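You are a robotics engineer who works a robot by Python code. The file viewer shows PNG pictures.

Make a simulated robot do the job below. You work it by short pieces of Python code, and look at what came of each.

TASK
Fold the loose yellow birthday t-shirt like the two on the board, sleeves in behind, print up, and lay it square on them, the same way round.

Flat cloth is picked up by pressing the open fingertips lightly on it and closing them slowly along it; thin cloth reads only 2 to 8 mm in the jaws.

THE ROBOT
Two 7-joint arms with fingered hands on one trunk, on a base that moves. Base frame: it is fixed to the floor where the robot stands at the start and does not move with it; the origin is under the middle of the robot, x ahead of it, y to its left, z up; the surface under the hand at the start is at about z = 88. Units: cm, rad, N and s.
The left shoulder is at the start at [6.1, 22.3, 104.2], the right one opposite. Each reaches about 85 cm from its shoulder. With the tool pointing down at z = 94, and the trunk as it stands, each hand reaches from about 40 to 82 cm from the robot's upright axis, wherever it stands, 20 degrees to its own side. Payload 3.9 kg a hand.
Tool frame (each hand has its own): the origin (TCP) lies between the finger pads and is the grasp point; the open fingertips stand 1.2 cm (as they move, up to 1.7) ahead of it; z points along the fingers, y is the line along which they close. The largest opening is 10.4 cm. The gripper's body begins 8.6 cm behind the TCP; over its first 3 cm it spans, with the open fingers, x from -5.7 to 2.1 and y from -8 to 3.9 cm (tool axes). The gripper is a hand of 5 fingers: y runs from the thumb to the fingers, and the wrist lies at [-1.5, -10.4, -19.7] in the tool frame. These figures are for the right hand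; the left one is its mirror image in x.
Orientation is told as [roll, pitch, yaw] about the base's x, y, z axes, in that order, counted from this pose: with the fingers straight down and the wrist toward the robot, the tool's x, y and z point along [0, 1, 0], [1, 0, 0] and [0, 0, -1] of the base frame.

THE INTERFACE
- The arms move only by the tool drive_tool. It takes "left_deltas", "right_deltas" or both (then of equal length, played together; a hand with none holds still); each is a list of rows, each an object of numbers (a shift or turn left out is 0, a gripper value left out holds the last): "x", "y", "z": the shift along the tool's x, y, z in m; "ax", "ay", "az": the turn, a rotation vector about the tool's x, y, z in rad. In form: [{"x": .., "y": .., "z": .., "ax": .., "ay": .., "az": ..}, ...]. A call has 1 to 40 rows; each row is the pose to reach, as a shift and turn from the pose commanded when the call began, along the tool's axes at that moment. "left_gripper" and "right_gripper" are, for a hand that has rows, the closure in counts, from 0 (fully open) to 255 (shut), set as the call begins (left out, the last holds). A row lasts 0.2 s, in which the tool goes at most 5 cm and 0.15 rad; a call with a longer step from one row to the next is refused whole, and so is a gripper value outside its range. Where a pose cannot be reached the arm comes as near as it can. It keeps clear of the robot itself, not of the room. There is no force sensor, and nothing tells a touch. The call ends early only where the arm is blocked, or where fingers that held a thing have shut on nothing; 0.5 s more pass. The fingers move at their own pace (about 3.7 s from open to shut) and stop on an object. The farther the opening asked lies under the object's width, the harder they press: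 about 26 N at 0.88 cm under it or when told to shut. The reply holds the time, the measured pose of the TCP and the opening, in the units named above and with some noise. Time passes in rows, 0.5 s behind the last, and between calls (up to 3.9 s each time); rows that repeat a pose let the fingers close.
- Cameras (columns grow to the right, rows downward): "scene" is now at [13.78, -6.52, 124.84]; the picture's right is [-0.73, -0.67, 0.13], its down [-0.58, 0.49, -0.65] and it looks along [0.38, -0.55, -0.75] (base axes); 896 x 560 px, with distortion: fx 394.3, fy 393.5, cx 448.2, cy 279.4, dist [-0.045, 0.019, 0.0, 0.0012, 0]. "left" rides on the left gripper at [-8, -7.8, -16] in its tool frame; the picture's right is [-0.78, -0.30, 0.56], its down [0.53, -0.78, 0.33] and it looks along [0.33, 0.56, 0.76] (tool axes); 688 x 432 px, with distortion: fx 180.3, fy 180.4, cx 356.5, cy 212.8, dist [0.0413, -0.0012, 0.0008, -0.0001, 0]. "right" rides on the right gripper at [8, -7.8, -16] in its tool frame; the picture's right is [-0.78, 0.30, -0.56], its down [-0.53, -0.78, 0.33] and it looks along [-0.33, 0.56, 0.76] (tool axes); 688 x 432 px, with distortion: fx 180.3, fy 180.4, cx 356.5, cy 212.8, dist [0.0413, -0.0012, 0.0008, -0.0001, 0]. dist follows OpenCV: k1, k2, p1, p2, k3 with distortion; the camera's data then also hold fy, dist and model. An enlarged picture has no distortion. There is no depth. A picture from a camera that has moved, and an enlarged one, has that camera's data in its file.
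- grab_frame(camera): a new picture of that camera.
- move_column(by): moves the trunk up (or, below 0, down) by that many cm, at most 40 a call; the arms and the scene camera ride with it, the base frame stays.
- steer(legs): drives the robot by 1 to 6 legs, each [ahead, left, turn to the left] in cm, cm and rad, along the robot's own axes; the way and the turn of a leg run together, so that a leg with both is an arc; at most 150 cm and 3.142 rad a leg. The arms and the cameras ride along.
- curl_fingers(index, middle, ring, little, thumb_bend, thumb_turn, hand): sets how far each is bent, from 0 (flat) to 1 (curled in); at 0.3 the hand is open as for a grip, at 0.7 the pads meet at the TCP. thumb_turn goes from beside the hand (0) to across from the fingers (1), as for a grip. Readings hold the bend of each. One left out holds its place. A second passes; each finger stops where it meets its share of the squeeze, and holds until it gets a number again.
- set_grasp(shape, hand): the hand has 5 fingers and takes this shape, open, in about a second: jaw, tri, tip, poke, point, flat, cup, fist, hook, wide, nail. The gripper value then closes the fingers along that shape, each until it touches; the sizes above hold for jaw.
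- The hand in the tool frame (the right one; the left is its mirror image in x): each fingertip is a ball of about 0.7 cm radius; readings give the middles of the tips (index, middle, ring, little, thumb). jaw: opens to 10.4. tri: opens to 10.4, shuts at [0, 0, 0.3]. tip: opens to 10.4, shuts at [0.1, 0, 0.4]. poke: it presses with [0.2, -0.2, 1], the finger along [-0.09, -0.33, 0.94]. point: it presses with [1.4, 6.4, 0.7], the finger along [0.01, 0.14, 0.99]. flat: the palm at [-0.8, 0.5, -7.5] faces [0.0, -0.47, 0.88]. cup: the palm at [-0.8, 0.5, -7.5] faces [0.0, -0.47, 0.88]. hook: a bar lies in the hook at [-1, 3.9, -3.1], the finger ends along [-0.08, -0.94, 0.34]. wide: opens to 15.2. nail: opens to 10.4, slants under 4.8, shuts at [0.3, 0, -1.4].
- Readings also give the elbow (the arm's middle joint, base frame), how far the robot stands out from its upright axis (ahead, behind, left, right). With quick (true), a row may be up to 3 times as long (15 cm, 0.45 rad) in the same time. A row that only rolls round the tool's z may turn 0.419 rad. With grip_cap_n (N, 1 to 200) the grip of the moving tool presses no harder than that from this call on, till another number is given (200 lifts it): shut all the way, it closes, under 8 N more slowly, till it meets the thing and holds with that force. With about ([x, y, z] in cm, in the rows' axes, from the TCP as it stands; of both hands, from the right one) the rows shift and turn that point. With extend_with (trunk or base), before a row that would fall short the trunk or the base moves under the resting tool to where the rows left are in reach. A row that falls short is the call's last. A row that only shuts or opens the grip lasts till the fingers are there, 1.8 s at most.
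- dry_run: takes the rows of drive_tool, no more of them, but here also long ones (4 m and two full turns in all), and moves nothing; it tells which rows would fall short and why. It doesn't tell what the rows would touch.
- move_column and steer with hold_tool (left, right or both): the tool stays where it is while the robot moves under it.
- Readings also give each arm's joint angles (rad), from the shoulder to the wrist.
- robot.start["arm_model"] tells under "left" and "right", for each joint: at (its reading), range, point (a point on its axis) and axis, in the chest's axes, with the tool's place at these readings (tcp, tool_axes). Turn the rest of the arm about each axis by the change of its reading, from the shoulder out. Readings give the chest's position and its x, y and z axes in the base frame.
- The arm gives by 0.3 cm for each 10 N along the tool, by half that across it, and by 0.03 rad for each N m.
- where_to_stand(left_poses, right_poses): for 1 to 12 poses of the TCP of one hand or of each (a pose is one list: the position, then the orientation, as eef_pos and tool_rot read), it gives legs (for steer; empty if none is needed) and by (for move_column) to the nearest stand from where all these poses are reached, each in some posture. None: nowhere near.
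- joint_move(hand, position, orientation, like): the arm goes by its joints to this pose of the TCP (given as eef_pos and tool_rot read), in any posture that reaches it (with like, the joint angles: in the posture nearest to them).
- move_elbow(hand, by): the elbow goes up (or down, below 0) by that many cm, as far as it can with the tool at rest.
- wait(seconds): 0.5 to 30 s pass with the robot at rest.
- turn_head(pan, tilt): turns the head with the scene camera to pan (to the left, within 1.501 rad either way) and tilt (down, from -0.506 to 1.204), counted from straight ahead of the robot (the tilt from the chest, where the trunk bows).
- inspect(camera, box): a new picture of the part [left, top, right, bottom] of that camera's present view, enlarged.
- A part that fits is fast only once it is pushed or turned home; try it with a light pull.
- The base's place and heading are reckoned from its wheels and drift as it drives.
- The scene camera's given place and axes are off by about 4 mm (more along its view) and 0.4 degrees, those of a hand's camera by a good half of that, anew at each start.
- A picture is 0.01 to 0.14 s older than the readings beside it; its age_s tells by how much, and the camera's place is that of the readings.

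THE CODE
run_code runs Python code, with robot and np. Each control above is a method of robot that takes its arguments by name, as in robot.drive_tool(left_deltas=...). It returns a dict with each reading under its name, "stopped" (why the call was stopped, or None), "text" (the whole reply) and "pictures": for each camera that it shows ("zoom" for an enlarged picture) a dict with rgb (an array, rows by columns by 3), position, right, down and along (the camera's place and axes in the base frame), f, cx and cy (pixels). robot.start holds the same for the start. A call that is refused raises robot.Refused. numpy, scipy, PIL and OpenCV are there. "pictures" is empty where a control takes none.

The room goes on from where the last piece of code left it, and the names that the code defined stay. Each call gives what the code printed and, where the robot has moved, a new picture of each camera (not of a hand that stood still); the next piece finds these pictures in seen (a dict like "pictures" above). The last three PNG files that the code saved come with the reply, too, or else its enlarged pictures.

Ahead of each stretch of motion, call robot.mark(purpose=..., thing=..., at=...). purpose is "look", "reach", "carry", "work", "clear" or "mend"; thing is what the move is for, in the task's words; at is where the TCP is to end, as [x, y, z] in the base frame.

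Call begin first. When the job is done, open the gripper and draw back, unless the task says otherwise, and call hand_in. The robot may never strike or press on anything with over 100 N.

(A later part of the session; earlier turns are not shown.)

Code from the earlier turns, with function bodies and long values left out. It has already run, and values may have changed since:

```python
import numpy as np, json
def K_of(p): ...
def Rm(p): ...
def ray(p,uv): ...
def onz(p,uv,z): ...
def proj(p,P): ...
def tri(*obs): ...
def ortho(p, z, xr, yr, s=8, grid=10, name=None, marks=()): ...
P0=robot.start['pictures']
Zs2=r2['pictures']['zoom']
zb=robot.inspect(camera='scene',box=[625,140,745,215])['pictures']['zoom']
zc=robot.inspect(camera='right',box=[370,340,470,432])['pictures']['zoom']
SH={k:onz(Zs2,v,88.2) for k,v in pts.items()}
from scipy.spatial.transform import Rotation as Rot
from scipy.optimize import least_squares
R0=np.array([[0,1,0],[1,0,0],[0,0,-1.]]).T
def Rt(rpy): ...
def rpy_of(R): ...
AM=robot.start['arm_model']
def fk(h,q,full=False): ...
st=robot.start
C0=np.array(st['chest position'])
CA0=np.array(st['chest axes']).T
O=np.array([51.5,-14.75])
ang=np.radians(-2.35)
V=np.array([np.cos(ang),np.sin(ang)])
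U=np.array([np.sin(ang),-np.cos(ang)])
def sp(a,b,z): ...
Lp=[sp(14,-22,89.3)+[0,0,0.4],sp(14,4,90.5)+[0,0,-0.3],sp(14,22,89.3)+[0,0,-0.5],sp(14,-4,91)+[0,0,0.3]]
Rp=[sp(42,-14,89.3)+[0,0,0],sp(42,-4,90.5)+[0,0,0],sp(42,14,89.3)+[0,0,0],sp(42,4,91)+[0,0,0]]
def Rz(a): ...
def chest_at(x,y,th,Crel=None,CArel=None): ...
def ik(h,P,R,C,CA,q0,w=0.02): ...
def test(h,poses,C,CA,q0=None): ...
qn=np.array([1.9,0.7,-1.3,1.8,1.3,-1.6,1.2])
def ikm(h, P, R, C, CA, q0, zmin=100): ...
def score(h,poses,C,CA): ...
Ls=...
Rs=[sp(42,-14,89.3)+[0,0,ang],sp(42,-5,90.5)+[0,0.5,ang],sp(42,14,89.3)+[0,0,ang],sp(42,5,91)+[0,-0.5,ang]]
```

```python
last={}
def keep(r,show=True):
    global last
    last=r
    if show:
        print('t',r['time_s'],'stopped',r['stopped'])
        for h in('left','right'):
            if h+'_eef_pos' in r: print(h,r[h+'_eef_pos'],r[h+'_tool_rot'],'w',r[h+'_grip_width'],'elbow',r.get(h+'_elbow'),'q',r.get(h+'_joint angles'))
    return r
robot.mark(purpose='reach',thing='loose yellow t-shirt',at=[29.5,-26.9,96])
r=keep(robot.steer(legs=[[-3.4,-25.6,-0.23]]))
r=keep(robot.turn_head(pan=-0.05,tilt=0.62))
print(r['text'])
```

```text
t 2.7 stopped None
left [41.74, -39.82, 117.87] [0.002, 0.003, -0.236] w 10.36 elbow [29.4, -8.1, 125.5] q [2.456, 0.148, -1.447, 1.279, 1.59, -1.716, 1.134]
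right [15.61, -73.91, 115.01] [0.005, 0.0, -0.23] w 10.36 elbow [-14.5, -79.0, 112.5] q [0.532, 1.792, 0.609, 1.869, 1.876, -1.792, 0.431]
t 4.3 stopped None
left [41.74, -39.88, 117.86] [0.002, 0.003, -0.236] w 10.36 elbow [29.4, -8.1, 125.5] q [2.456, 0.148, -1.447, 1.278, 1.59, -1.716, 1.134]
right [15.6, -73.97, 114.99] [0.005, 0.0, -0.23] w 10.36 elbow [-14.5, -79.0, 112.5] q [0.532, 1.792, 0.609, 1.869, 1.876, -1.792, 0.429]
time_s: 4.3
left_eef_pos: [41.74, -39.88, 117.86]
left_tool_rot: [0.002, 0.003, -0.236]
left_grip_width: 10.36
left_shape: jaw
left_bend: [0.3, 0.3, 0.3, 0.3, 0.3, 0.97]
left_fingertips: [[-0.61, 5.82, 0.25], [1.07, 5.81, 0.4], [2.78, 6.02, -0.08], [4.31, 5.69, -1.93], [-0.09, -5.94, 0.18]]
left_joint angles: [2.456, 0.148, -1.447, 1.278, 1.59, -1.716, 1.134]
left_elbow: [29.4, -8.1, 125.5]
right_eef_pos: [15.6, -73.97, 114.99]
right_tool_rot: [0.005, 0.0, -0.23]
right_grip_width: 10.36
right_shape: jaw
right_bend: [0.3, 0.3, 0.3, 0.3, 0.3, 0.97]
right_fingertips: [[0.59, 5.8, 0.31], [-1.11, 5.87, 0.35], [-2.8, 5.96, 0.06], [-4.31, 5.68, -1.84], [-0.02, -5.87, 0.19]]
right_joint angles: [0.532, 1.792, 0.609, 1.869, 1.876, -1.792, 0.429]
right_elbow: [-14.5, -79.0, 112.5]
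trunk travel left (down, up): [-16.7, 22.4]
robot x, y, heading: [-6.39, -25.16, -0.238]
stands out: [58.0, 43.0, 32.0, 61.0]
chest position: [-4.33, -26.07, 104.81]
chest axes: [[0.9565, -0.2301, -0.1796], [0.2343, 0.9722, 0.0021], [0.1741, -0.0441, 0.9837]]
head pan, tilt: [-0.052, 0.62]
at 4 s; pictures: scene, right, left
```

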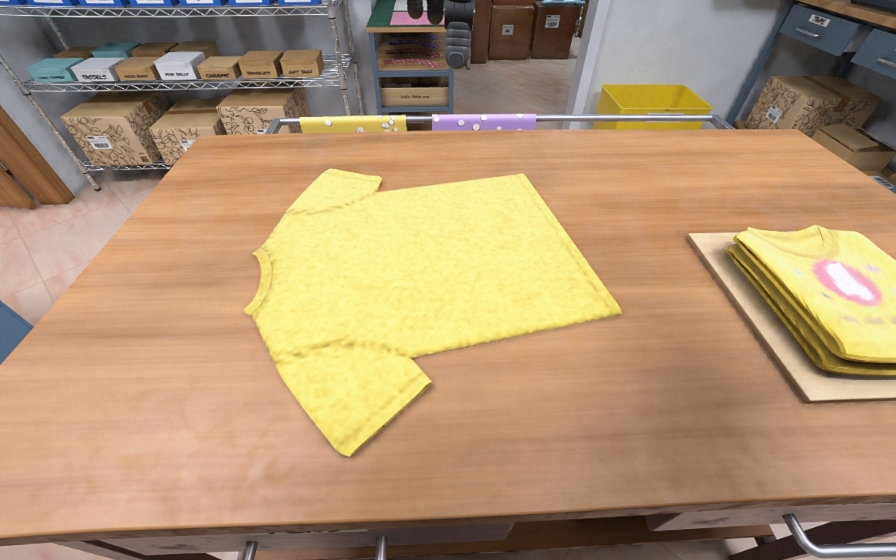

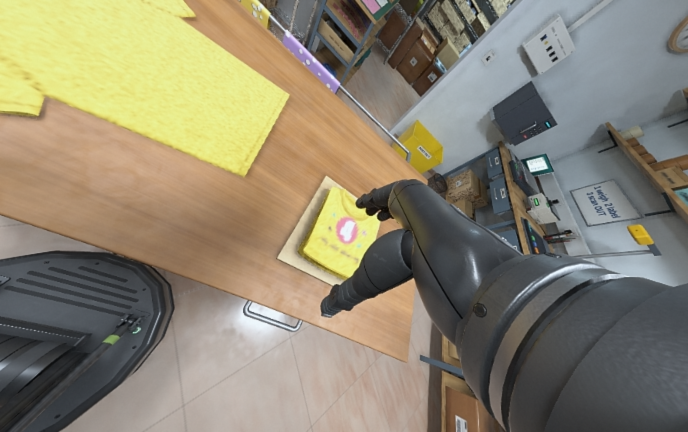

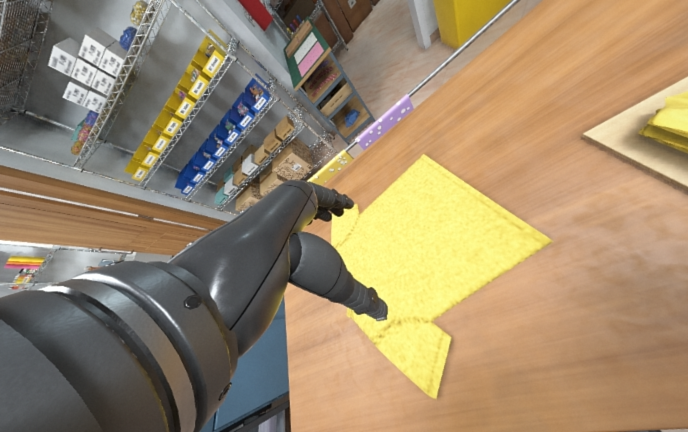

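```python
P1=dict(seen)
zs=robot.inspect(camera='scene',box=[230,160,650,470])['pictures']['zoom']
zl=robot.inspect(camera='left',box=[380,140,570,410])['pictures']['zoom']
zr=robot.inspect(camera='right',box=[265,165,405,295])['pictures']['zoom']
```

```text
at 4 s; pictures: 016_zoom.png, 017_zoom.png, 018_zoom.png
```

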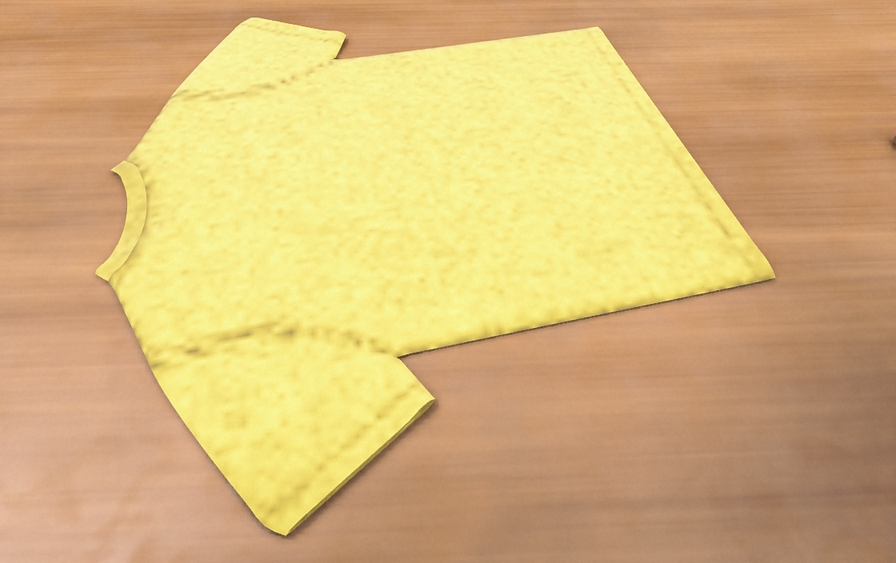

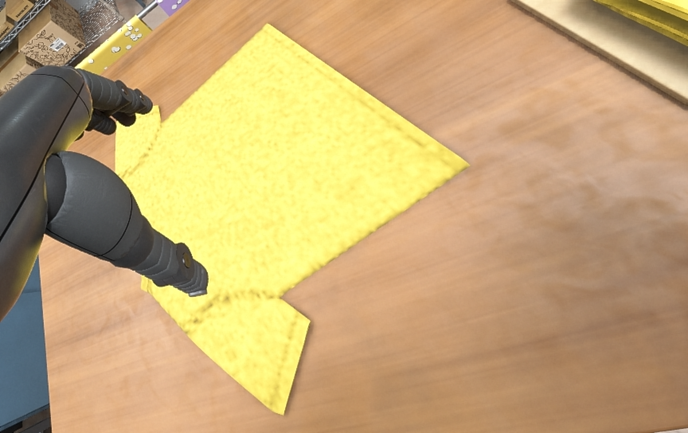

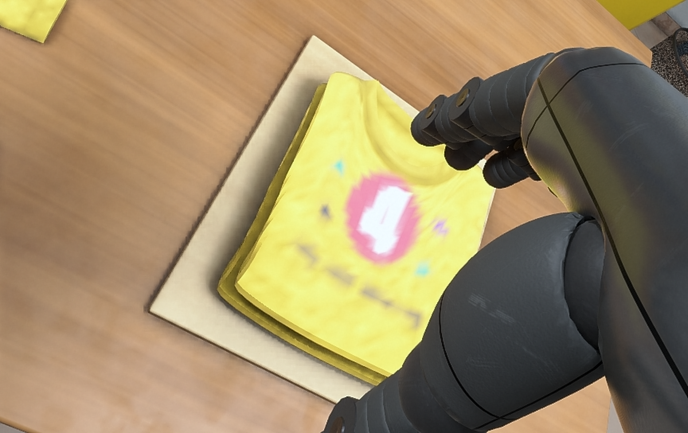

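```python
print('hem near',tri((zs,(775,278)),(zl,(469,165)),(P1['right'],(248,175))), tri((zs,(775,278)),(Zs2,(776,213))))
print('hem far',tri((zs,(599,28)),(zl,(268,24)),(P1['right'],(290,94))))
print('slv low',tri((zs,(435,401)),(zl,(310,321)),(P1['right'],(39,116))), tri((zs,(435,401)),(Zs2,(610,376))))
print('slv tip',tri((zs,(287,535)),(zl,(284,414))), tri((zs,(287,535)),(Zs2,(573,516))))
print('pit',tri((zs,(398,356)),(zl,(280,296))))
print('cyanR',tri((zr,(422,269)),(zc,(437,200))),tri((zr,(422,269)),(zb,(411,45))))
print('cyanL',tri((zr,(339,167)),(zc,(341,17))),tri((zr,(339,167)),(zb,(70,38))))
print('board',tri((zr,(150,310)),(zc,(97,268))),tri((zr,(150,310)),(P1['scene'],(807,400))))
print('board',tri((zr,(313,36)),(P1['scene'],(689,234)),(P1['left'],(583,134))))
pts={'collar_far':(111,170),'collar_near':(96,273),'slv_far_top':(250,18),'slv_far_low':(346,34),'pit_far':(335,59),'hem_far':(599,28),'hem_near':(775,278),'pit_near':(398,356),'slv_near_low':(435,401),'slv_near_top':(287,535)}
for k,v in pts.items(): print(k,onz(zs,v,88.2).round(1),SH[k].round(1))
ortho(zs,88.2,(20,82),(-68,-8),s=14,grid=5,name='a.png')
ortho(zl,88.2,(20,82),(-68,-8),s=14,grid=5,name='b.png')
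ortho(zr,92.2,(5,50),(-105,-65),s=18,grid=5,name='c.png')
```

```text
hem near (array([ 33.51538376, -59.54955161,  87.98306522]), [0.5, 0.21, 0.68]) (array([ 33.39951625, -59.76132905,  87.52683981]), [0.16, 0.16])
hem far (array([ 65.66936791, -60.55059329,  88.66913906]), [0.44, 0.2, 0.28])
slv low (array([ 30.50245697, -34.4982418 ,  88.10501513]), [0.16, 0.1, 0.1]) (array([ 30.62205527, -34.62498886,  87.76571505]), [0.08, 0.08])
slv tip (array([ 25.25461553, -25.29526437,  87.80161978]), [0.04, 0.04]) (array([ 25.26745403, -25.30164691,  87.6240359 ]), [0.04, 0.04])
pit (array([ 34.32901673, -33.1843117 ,  87.56722193]), [0.03, 0.03])
cyanR (array([ 24.74298425, -89.48822481,  91.64519809]), [0.09, 0.09]) (array([ 24.26471106, -88.9338297 ,  92.37325893]), [0.11, 0.11])
cyanL (array([ 30.64945384, -80.84487669,  91.71063401]), [0.12, 0.12]) (array([ 30.11822594, -80.46529496,  92.44218165]), [0.02, 0.02])
board (array([ 17.80395818, -71.23916772,  87.9873683 ]), [0.15, 0.15]) (array([ 17.46596837, -71.13036123,  88.23679401]), [0.16, 0.16])
board (array([ 43.31401858, -77.39909687,  88.70975506]), [0.19, 0.31, 0.21])
collar_far [ 56.7 -15.4  88.2] [ 56.9 -15.   88.2]
collar_near [ 46.  -14.9  88.2] [ 46.1 -14.5  88.2]
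slv_far_top [ 77.  -27.6  88.2] [ 77.4 -27.2  88.2]
slv_far_low [ 71.4 -36.4  88.2] [ 71.6 -36.2  88.2]
pit_far [ 67.3 -34.7  88.2] [ 67.4 -34.2  88.2]
hem_far [ 65.6 -60.8  88.2] [ 66.1 -60.9  88.2]
hem_near [ 32.8 -59.1  88.2] [ 33.2 -58.9  88.2]
pit_near [ 33.9 -33.2  88.2] [ 33.9 -32.7  88.2]
slv_near_low [ 30.3 -34.6  88.2] [ 30.5 -34.3  88.2]
slv_near_top [ 25.1 -25.4  88.2] [ 25.1 -25.   88.2]
at 4 s; pictures: a.png, b.png, c.png
```

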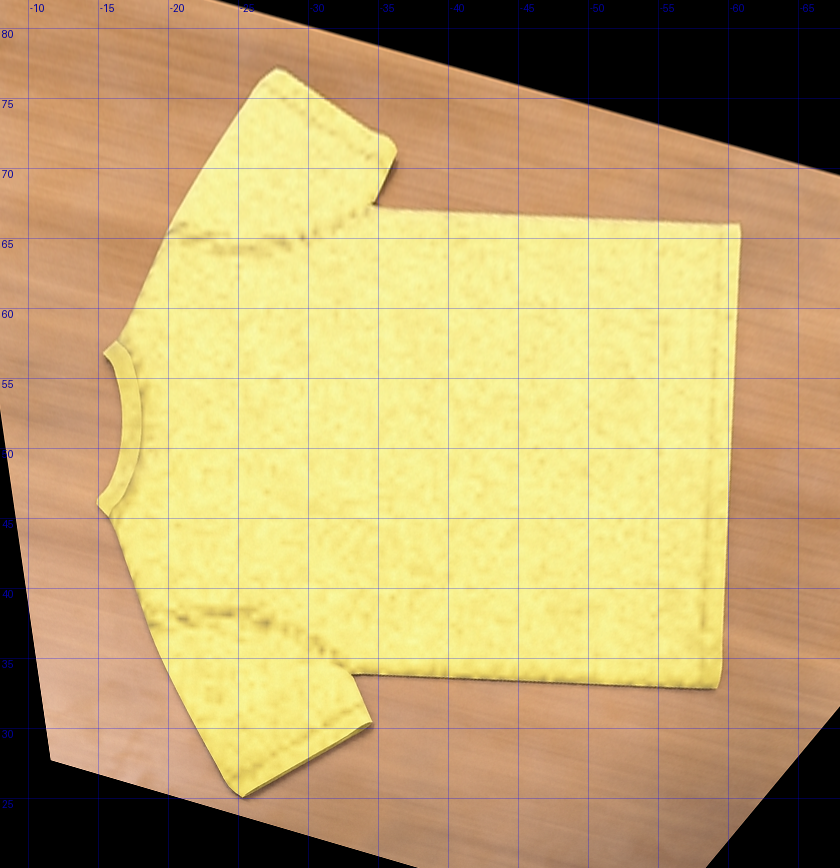

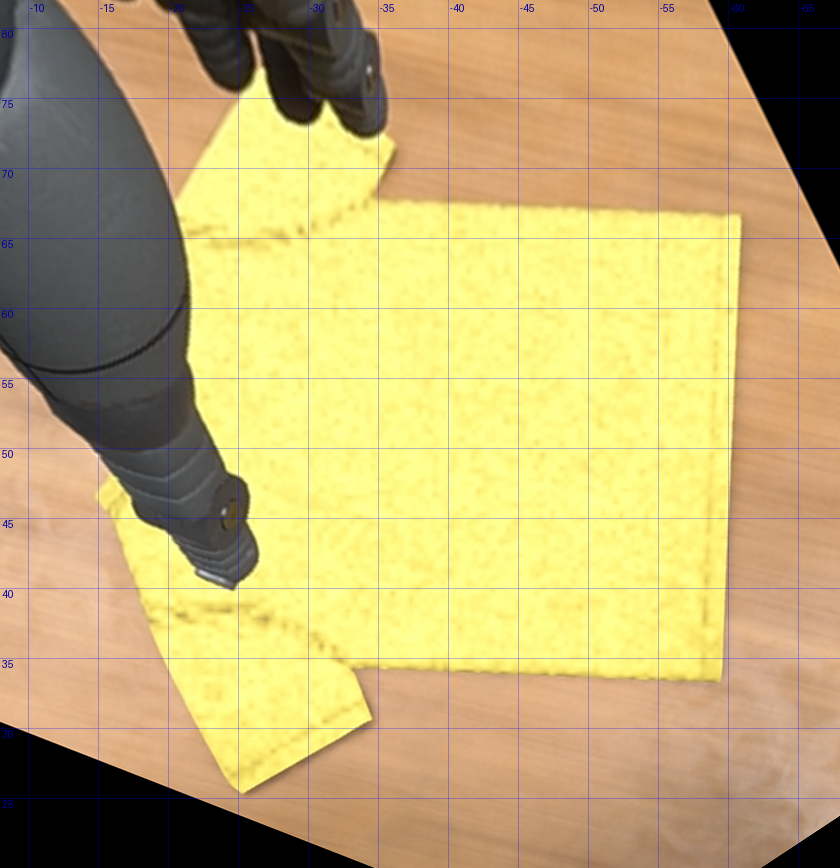

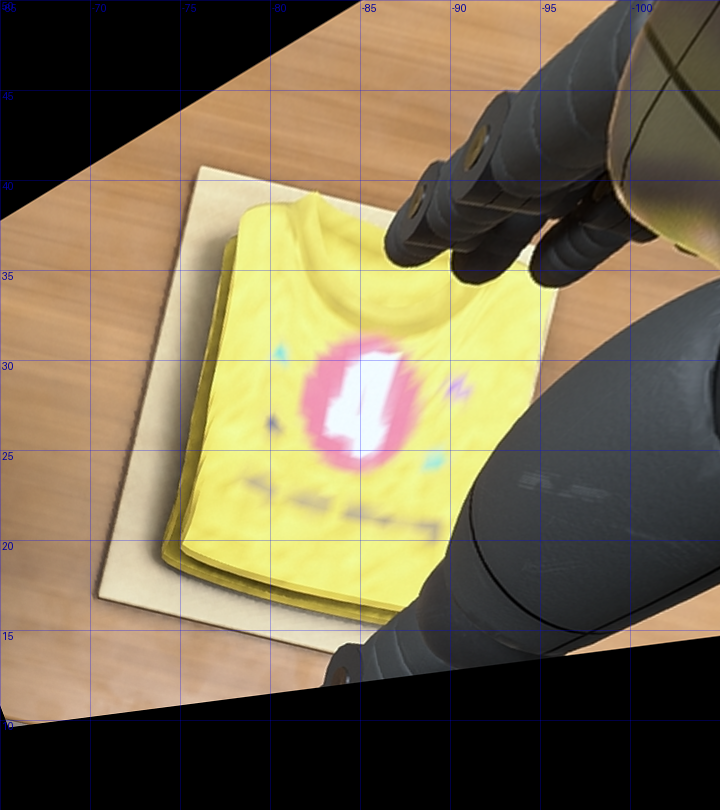

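```python
from scipy.spatial.transform import Slerp
O=np.array([51.5,-15.0])
cmd={}
def sync(hs=('left','right'),r=None):
    r=r or last
    for h in hs: cmd[h]=(np.array(r[h+'_eef_pos'],float),Rt(r[h+'_tool_rot']))
def pose(p,rpy): return (np.array(p,float),Rt(rpy))
def rows_of(h,poses):
    P,R=cmd[h];out=[]
    for p,r in poses:
        d=R.T@(p-P)/100;a=Rot.from_matrix(R.T@r).as_rotvec()
        out.append(dict(x=float(d[0]),y=float(d[1]),z=float(d[2]),ax=float(a[0]),ay=float(a[1]),az=float(a[2])))
    return out
def ease(n): 
    t=np.arange(1,n+1)/n; return 0.5*t+0.5*(0.5-0.5*np.cos(np.pi*t))
def path(start,wps,n,smooth=True):
    # smooth path through waypoints, n rows
    from scipy.interpolate import PchipInterpolator
    W=[start]+list(wps)
    d=[max(np.linalg.norm(W[i+1][0]-W[i][0]),25*Rot.from_matrix(W[i][1].T@W[i+1][1]).magnitude(),1e-3) for i in range(len(W)-1)]
    s=np.r_[0,np.cumsum(d)];s/=s[-1]
    t=np.clip(ease(n) if smooth else np.arange(1,n+1)/n,0,1)
    Ps=PchipInterpolator(s,np.array([w[0] for w in W]))(t)
    Rs=Slerp(s,Rot.from_matrix(np.array([w[1] for w in W])))(t).as_matrix()
    return [(Ps[i],Rs[i]) for i in range(n)]
def drive(L=None,R=None,lg=None,rg=None,dry=False,show=True,**kw):
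    a={}
    if L is not None and R is not None:
        n=max(len(L),len(R));L=L+[L[-1]]*(n-len(L));R=R+[R[-1]]*(n-len(R))
    if L is not None:
        a['left_deltas']=rows_of('left',L)
        if lg is not None and not dry:a['left_gripper']=int(lg)
    if R is not None:
        a['right_deltas']=rows_of('right',R)
        if rg is not None and not dry:a['right_gripper']=int(rg)
    if dry:
        r=robot.dry_run(**a);print(r['text']);return r
    r=keep(robot.drive_tool(**a,**kw),show)
    if r['stopped']: 
        print('STOPPED',r['stopped']);sync([h for h,x in(('left',L),('right',R)) if x is not None])
    else:
        if L is not None:cmd['left']=L[-1]
        if R is not None:cmd['right']=R[-1]
    return r
def tips(h,r=None):
    r=r or last;P=np.array(r[h+'_eef_pos']);R=Rt(r[h+'_tool_rot']);return P+np.array(r[h+'_fingertips'])@R.T
def chest(): return np.array(last['chest position']),np.array(last['chest axes']).T
sync()
L=path(cmd['left'],[pose(sp(13,-21.5,95),[0,0,ang]),pose(sp(13,-21.5,89),[0,0,ang]),pose(sp(13,-9,100),[0,0.25,ang]),pose(sp(13,2,90.5),[0,0.5,ang])],30)
drive(L=L,dry=True)
Rr=path(cmd['right'],[pose(sp(42,-14,95),[0,0,ang]),pose(sp(42,-14,89),[0,0,ang]),pose(sp(42,-5,90.5),[0,0.5,ang]),pose(sp(42,14,89),[0,0,ang])],30)
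drive(R=Rr,dry=True)
C,CA=chest()
print(ikm('right',sp(42,-14,102),Rt([0,0,ang]),C,CA,qn,zmin=110))
print(ikm('right',sp(42,-14,89),Rt([0,0,ang]),C,CA,qn,zmin=105))
```

```text
every row is in reach
left fingertips at the last pose, as now bent (base frame): [[57.8, -28.8, 87.6], [57.9, -27.1, 87.4], [58.3, -25.4, 87.7], [59.0, -23.9, 89.5], [47.6, -27.7, 93.2]]
right hand would fall short: row 22, 23, 24, 25, 26, 27, 28, 29, 30 (row 22: joint 1, 2 at its end (1 is at the shoulder); short by 1.9 cm and 0.035 rad; another posture of the arm reaches the last pose; with extend_with the robot looks for a place from which the rows are in reach)
right fingertips at the last pose, as now bent (base frame): [[69.5, -57.1, 88.8], [69.6, -58.8, 88.7], [69.5, -60.5, 89.1], [69.2, -62.0, 91.0], [57.8, -57.2, 88.9]]
(array([ 2.02016359,  0.97769592, -1.29042994,  2.02581706,  1.43883869,
       -1.53477032,  0.85729604]), np.float64(1.2526202066966736e-05), array([  6.62519996, -78.26293906, 109.9978465 ]), np.float64(0.47235968078268753))
(array([ 1.78390262,  1.06584583, -1.44595275,  2.18332793,  1.14951382,
       -1.30266108,  0.97032567]), np.float64(1.749578895127482e-05), array([  4.81689893, -79.49465331, 104.99849475]), np.float64(0.3299420687681671))
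at 4 s; pictures: scene
```

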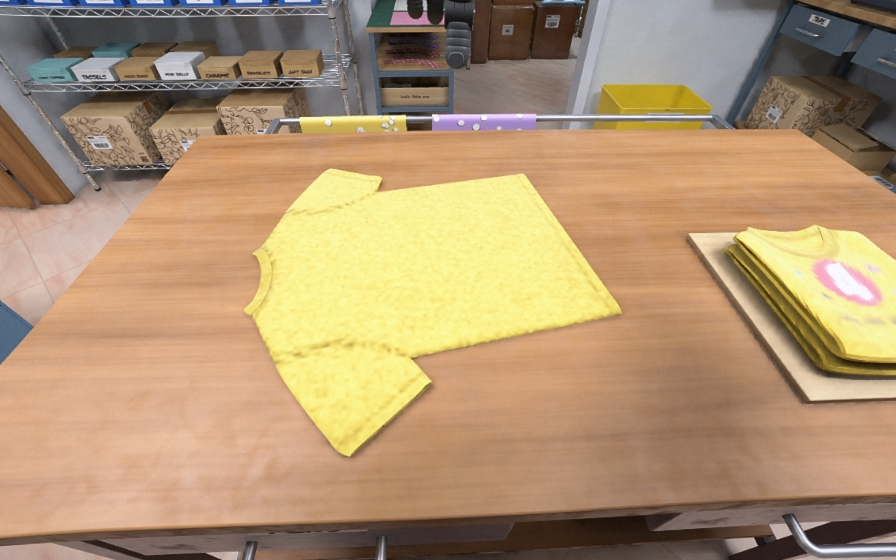

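```python
robot.mark(purpose='reach',thing='near sleeve and hem corner of the t-shirt',at=sp(13,-21.5,92))
r=keep(robot.joint_move(hand='right',position=sp(42,-14,102),orientation=[0,0,ang],like=[2.02,0.98,-1.29,2.03,1.44,-1.53,0.86]))
sync(['right'])
L=path(cmd['left'],[pose(sp(14,-20,100),[0,0,ang]),pose(sp(13,-21.5,92),[0,0,ang])],14)
Rr=path(cmd['right'],[pose(sp(42,-14,92),[0,0,ang])],14)
r=drive(L,Rr,lg=150,rg=150)
for h in('left','right'): print(r[h+'_fingertips'],r[h+'_bend'],tips(h).round(2))
print(r['chest position'])
```

```text
t 8.6 stopped None
left [41.75, -39.89, 117.85] [0.002, 0.003, -0.237] w 10.36 elbow [29.4, -8.1, 125.6] q [2.457, 0.147, -1.445, 1.278, 1.592, -1.717, 1.138]
right [35.79, -56.44, 101.93] [0.0, -0.002, -0.044] w 10.36 elbow [7.0, -78.2, 109.4] q [1.981, 0.969, -1.234, 2.033, 1.424, -1.567, 0.864]
t 12.6 stopped None
left [29.47, -27.03, 92.1] [-0.003, -0.004, -0.04] w 4.28 elbow [33.7, 0.7, 118.4] q [2.238, 0.449, -1.655, 2.438, 1.414, -1.684, 2.155]
right [35.74, -56.32, 92.07] [0.002, 0.0, -0.035] w 4.28 elbow [5.3, -79.3, 105.1] q [1.772, 1.047, -1.319, 2.168, 1.218, -1.393, 0.93]
[[-0.64, 2.78, 0.4], [1.15, 2.89, 0.45], [2.67, 2.83, 0.01], [4.29, 3.05, -1.23], [0.05, -2.91, 0.31]] [0.54, 0.53, 0.54, 0.54, 0.53, 1.0] [[ 32.22 -27.78  91.71]
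 [ 32.41 -26.    91.66]
 [ 32.4  -24.48  92.09]
 [ 32.68 -22.86  93.33]
 [ 26.57 -26.86  91.78]]
[[0.62, 2.85, 0.4], [-1.13, 2.89, 0.36], [-2.73, 2.88, -0.08], [-4.24, 3.12, -1.21], [0.06, -2.93, 0.32]] [0.54, 0.53, 0.53, 0.54, 0.53, 1.0] [[ 38.61 -55.8   91.67]
 [ 38.59 -57.55  91.71]
 [ 38.52 -59.15  92.14]
 [ 38.71 -60.67  93.27]
 [ 32.81 -56.16  91.75]]
[-4.26, -25.96, 104.89]
at 13 s; pictures: scene, right, left
```

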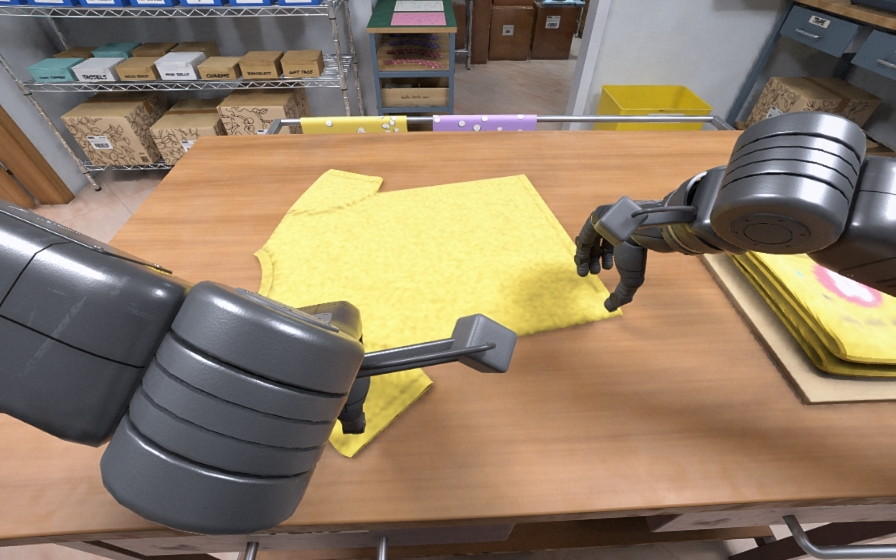

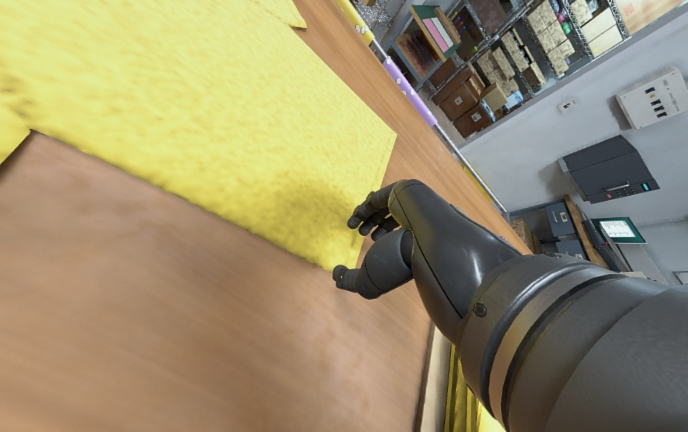

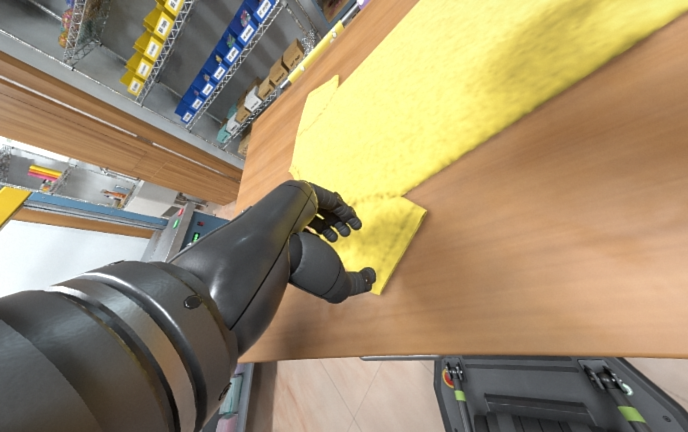

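```python
P2=dict(seen)
a=robot.inspect(camera='left',box=[330,180,450,310])['pictures']['zoom']
b=robot.inspect(camera='scene',box=[320,340,470,470])['pictures']['zoom']
c=robot.inspect(camera='right',box=[290,190,410,310])['pictures']['zoom']
```

```text
at 13 s; pictures: 025_zoom.png, 026_zoom.png, 027_zoom.png
```

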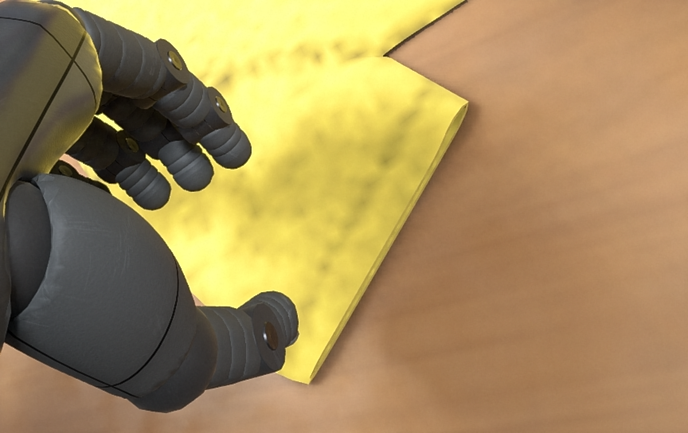

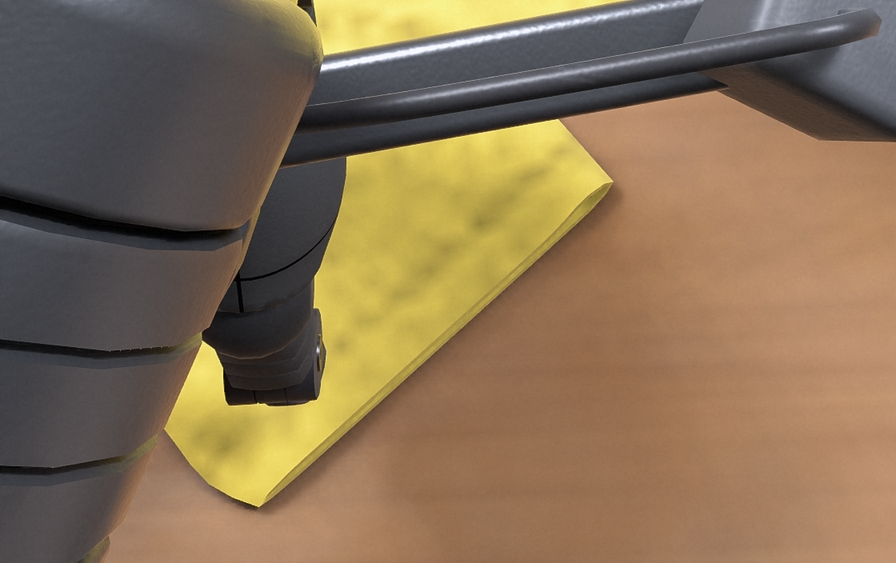

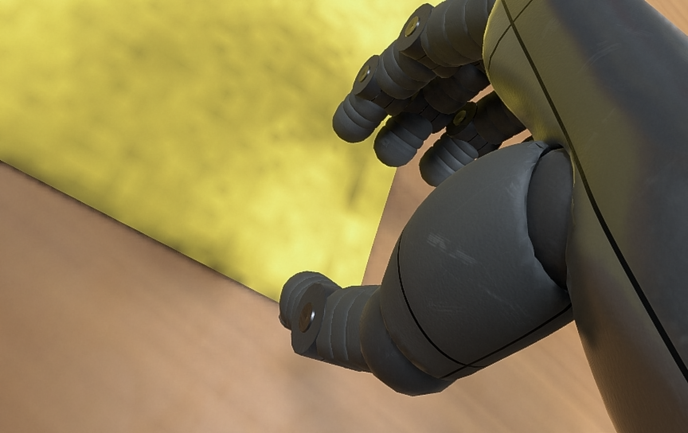

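```python
print('slv low',tri((a,(468,102)),(zl,(310,321))),tri((a,(468,102)),(b,(613,182))))
print('slv tip',tri((a,(309,383)),(zl,(284,414))),tri((a,(309,383)),(b,(259,506))))
print('pit',tri((a,(383,56)),(zl,(280,296))),tri((a,(383,56)),(P2['right'],(31,129))))
ortho(P2['right'],87.9,(22,48),(-66,-40),s=25,grid=2,name='a.png',marks=tips('right'))
ortho(P2['left'],87.9,(18,44),(-42,-16),s=25,grid=2,name='b.png',marks=tips('left'))
```

```text
slv low (array([ 30.58431807, -34.55267724,  88.18373051]), [0.05, 0.05]) (array([ 30.67621805, -34.61979785,  87.81573146]), [0.06, 0.06])
slv tip (array([ 25.24648637, -25.14553753,  87.69466542]), [0.06, 0.06]) (array([ 25.1323977 , -25.31118914,  88.13765736]), [0.03, 0.03])
pit (array([ 34.35943435, -33.11162465,  87.5808934 ]), [0.05, 0.05]) (array([ 33.88502248, -33.13136725,  88.33305401]), [0.01, 0.01])
at 13 s; pictures: a.png, b.png
```

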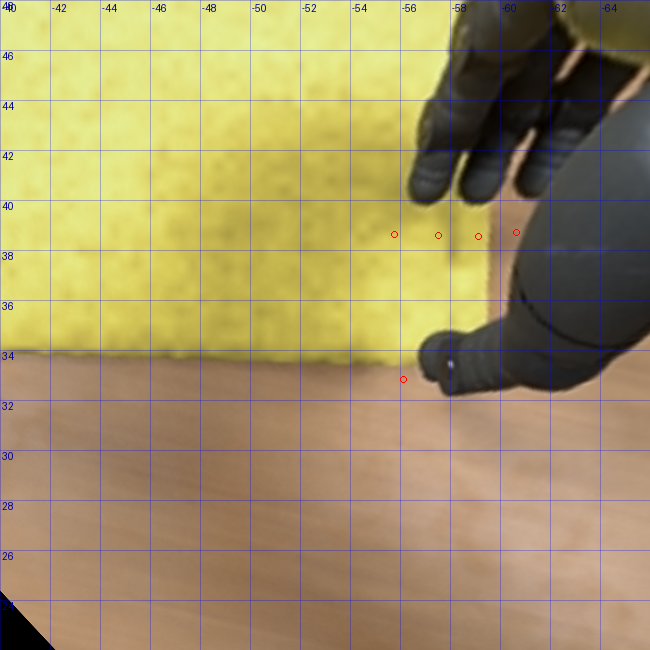

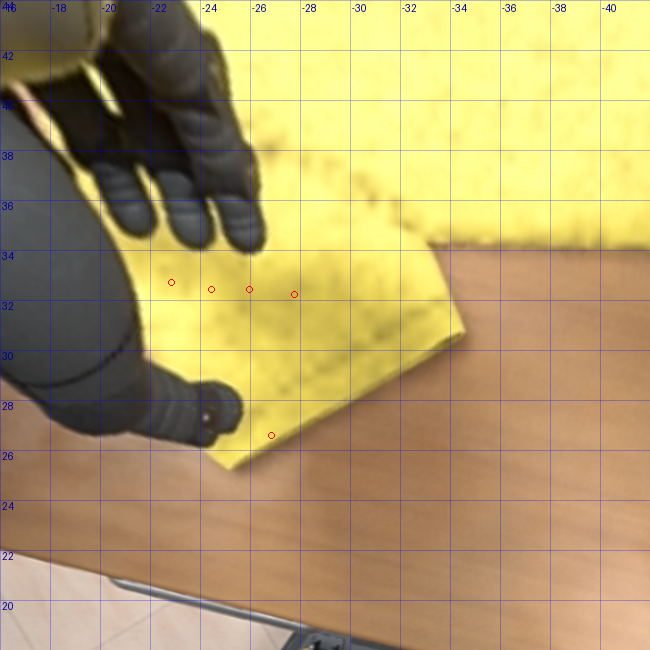

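```python
robot.mark(purpose='reach',thing='near sleeve and hem corner of the t-shirt',at=[29.5,-27.5,88.6])
L=path(cmd['left'],[pose([29.5,-27.5,90],[0,0,ang]),pose([29.5,-27.5,88.6],[0,0,ang])],7)
Rr=path(cmd['right'],[pose([35.7,-56.0,90],[0,0,ang]),pose([35.7,-56.0,88.6],[0,0,ang])],7)
r=drive(L,Rr,rg=168)
for h in('left','right'): print(r[h+'_fingertips'],r[h+'_bend'],tips(h).round(2))
def zooms():
    a=robot.inspect(camera='left',box=[300,175,440,315])['pictures']['zoom']
    c=robot.inspect(camera='right',box=[273,175,413,315])['pictures']['zoom']
    return a,c
zooms()
```

```text
t 14.5 stopped None
left [29.43, -27.4, 89.26] [-0.007, -0.007, -0.038] w 4.32 elbow [34.7, -0.5, 116.6] q [2.171, 0.417, -1.721, 2.45, 1.311, -1.677, 2.213]
right [35.72, -55.9, 89.3] [0.002, -0.011, -0.037] w 3.52 elbow [5.2, -79.3, 103.9] q [1.703, 1.051, -1.347, 2.194, 1.127, -1.346, 0.965]
[[-0.64, 2.78, 0.4], [1.15, 2.89, 0.45], [2.67, 2.83, 0.01], [4.29, 3.05, -1.23], [0.05, -2.91, 0.31]] [0.54, 0.53, 0.54, 0.54, 0.52, 1.0] [[ 32.19 -28.15  88.88]
 [ 32.36 -26.36  88.82]
 [ 32.36 -24.84  89.25]
 [ 32.63 -23.22  90.48]
 [ 26.53 -27.24  88.93]]
[[0.55, 2.41, 0.4], [-1.14, 2.38, 0.34], [-2.71, 2.57, 0.03], [-4.32, 2.73, -1.2], [-0.06, -2.69, 0.25]] [0.57, 0.57, 0.57, 0.56, 0.57, 1.0] [[ 38.15 -55.44  88.93]
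 [ 38.06 -57.13  88.98]
 [ 38.19 -58.7   89.29]
 [ 38.27 -60.32  90.52]
 [ 33.03 -55.86  89.02]]
at 15 s; pictures: scene, right, left, 029_zoom.png, 030_zoom.png
```

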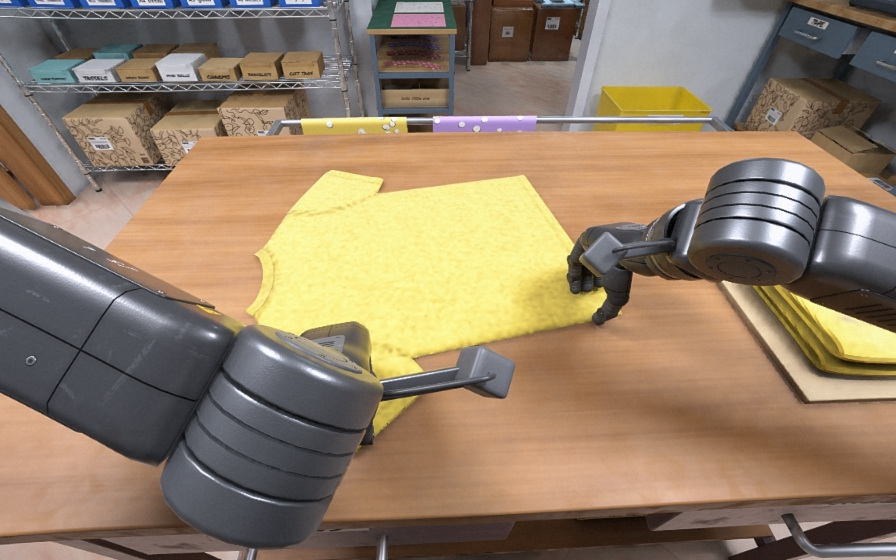

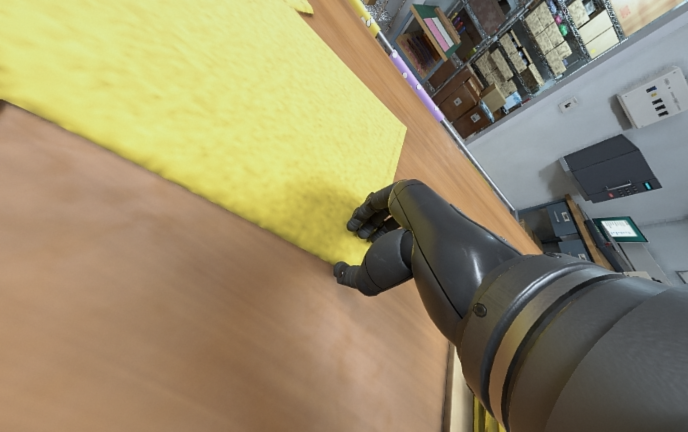

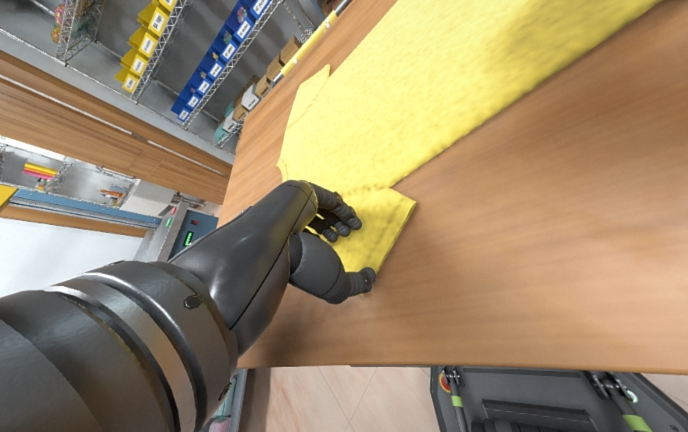

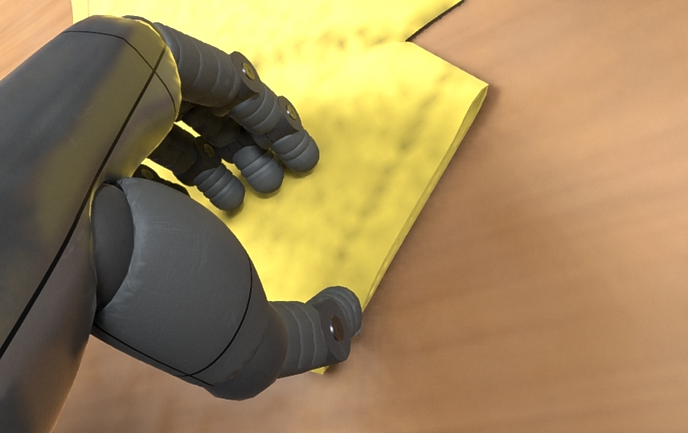

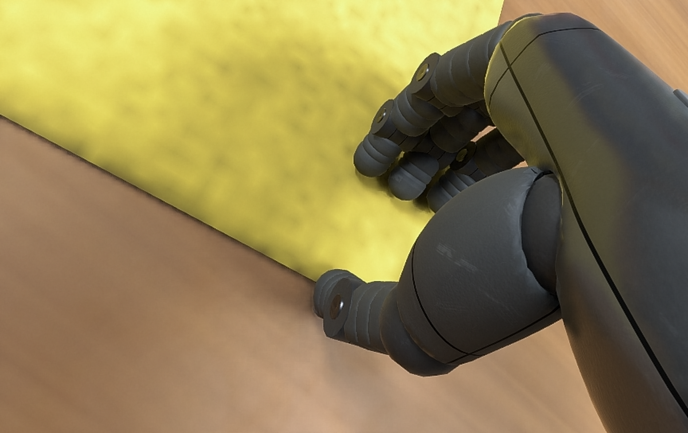

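```python
robot.mark(purpose='work',thing='near side of the t-shirt',at=[31.0,-27.5,89.0])
L=path(cmd['left'],[pose([29.9,-27.5,88.95],[0,-0.04,ang])],2,False);L+=path(L[-1],[pose([31.0,-27.55,88.95],[0,-0.04,ang])],7,False);L+=[L[-1]]*4
Rr=path(cmd['right'],[pose([36.1,-56.0,88.95],[0,-0.07,ang])],2,False);Rr+=path(Rr[-1],[pose([37.0,-56.05,88.95],[0,-0.07,ang])],6,False)
r=drive(L,Rr,lg=255,rg=255)
for h in('left','right'): print(r[h+'_fingertips'],r[h+'_bend'])
zooms()
```

```text
t 17.5 stopped None
left [30.92, -27.48, 89.24] [-0.004, -0.04, -0.04] w 0.0 elbow [34.7, -0.2, 116.4] q [2.173, 0.426, -1.742, 2.435, 1.264, -1.679, 2.187]
right [36.94, -55.94, 89.44] [0.002, -0.068, -0.037] w 0.0 elbow [5.2, -79.4, 103.9] q [1.712, 1.052, -1.37, 2.196, 1.07, -1.299, 0.986]
[[-0.59, -0.22, 0.35], [1.2, -0.39, 0.21], [2.74, 0.02, 0.09], [4.34, 0.25, -1.28], [-0.01, -1.43, 0.21]] [0.71, 0.73, 0.72, 0.72, 0.62, 1.0]
[[0.73, 0.14, 0.44], [-1.07, 0.07, 0.53], [-2.7, 0.02, 0.09], [-4.26, 0.24, -1.15], [-0.02, -0.88, 0.37]] [0.7, 0.71, 0.72, 0.72, 0.7, 1.0]
at 18 s; pictures: scene, right, left, 033_zoom.png, 034_zoom.png
```

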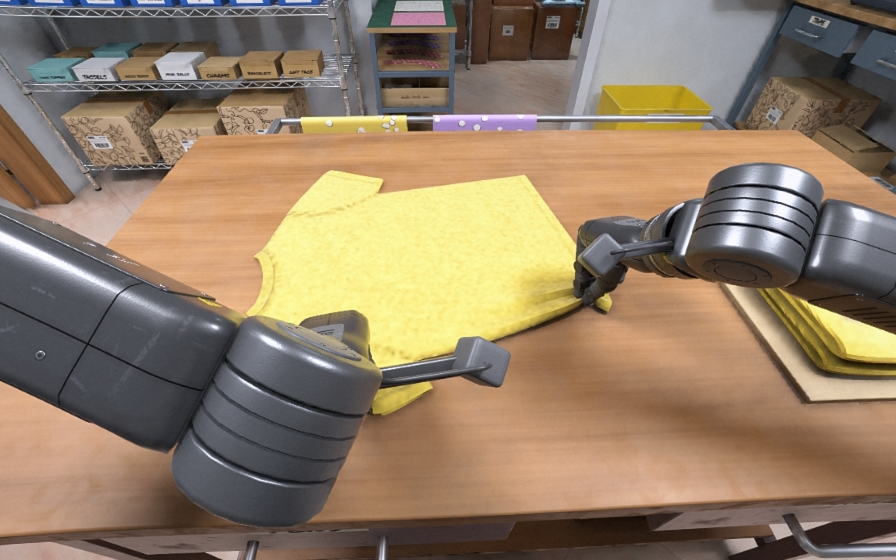

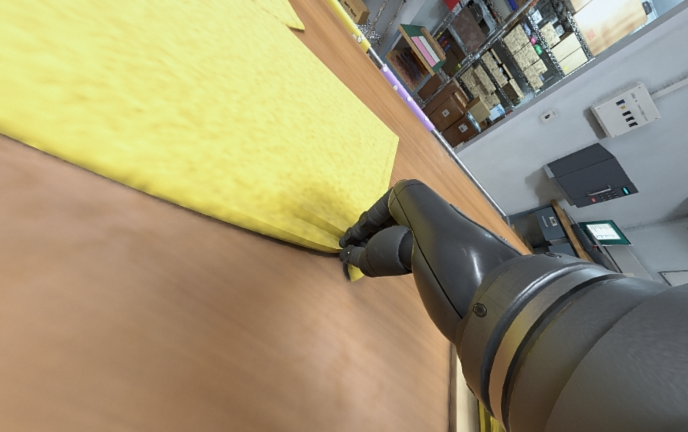

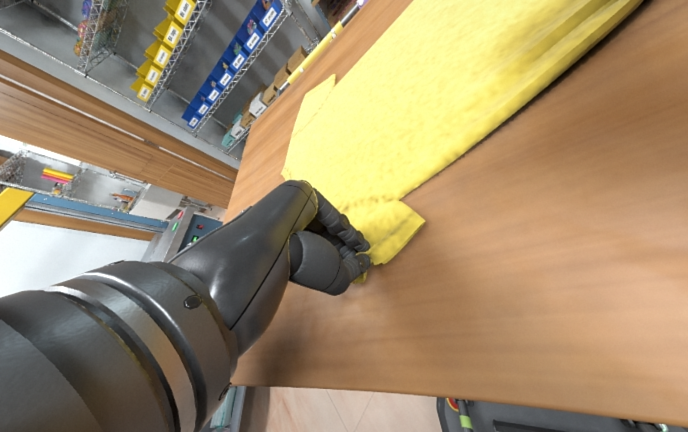

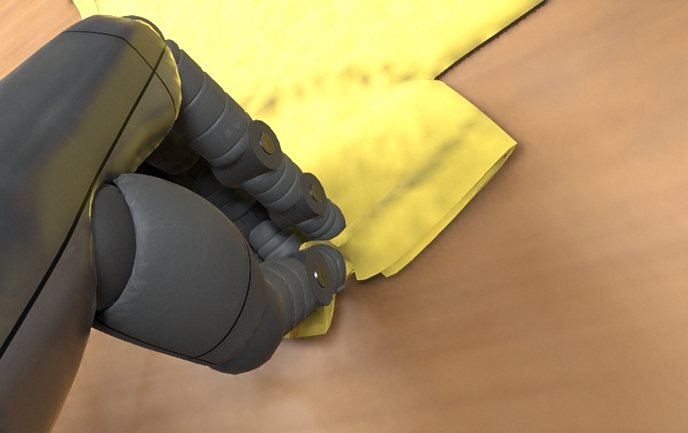

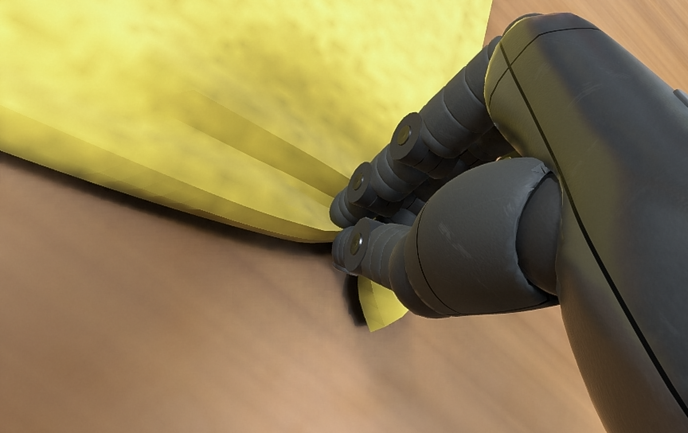

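```python
def ab(p): d=np.array(p[:2])-O; return round(float(d@U),1),round(float(d@V),1)
print(ab(cmd['left'][0]),ab(cmd['right'][0]))
aL,bL=ab(cmd['left'][0]);aR,bR=ab(cmd['right'][0])
robot.mark(purpose='work',thing='near side of the t-shirt',at=sp(aL,-10,97.5))
L=path(cmd['left'],[pose(sp(aL,-19,92.5),[0,0.0,ang]),pose(sp(aL,-15,96.3),[0,0.1,ang]),pose(sp(aL,-10,97.8),[0,0.22,ang])],12)
Rr=path(cmd['right'],[pose(sp(aR,-12.4,90.8),[0,0.0,ang]),pose(sp(aR,-11,92.2),[0,0.1,ang]),pose(sp(aR,-9,92.8),[0,0.22,ang])],12)
r=drive(L,Rr)
for h in('left','right'): print(r[h+'_fingertips'],r[h+'_bend'])
zooms()
```

```text
(13.4, -20.0) (41.6, -12.8)
t 20.4 stopped None
left [40.95, -27.81, 97.95] [-0.002, 0.216, -0.042] w 0.0 elbow [33.4, 4.2, 116.9] q [2.213, 0.564, -1.618, 1.908, 1.576, -1.613, 1.522]
right [40.72, -56.06, 92.89] [-0.002, 0.222, -0.038] w 0.0 elbow [12.1, -75.9, 106.5] q [1.831, 0.813, -1.346, 1.789, 1.386, -1.532, 0.764]
[[-0.58, -0.12, 0.24], [1.34, -0.34, 0.28], [2.74, 0.02, 0.09], [4.34, 0.25, -1.28], [0.04, -1.37, 0.18]] [0.71, 0.73, 0.72, 0.72, 0.63, 1.0]
[[0.59, 0.23, 0.38], [-1.05, 0.11, 0.52], [-2.7, 0.02, 0.09], [-4.26, 0.24, -1.15], [-0.11, -0.76, 0.43]] [0.7, 0.71, 0.72, 0.72, 0.7, 1.0]
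at 21 s; pictures: scene, right, left, 037_zoom.png, 038_zoom.png
```

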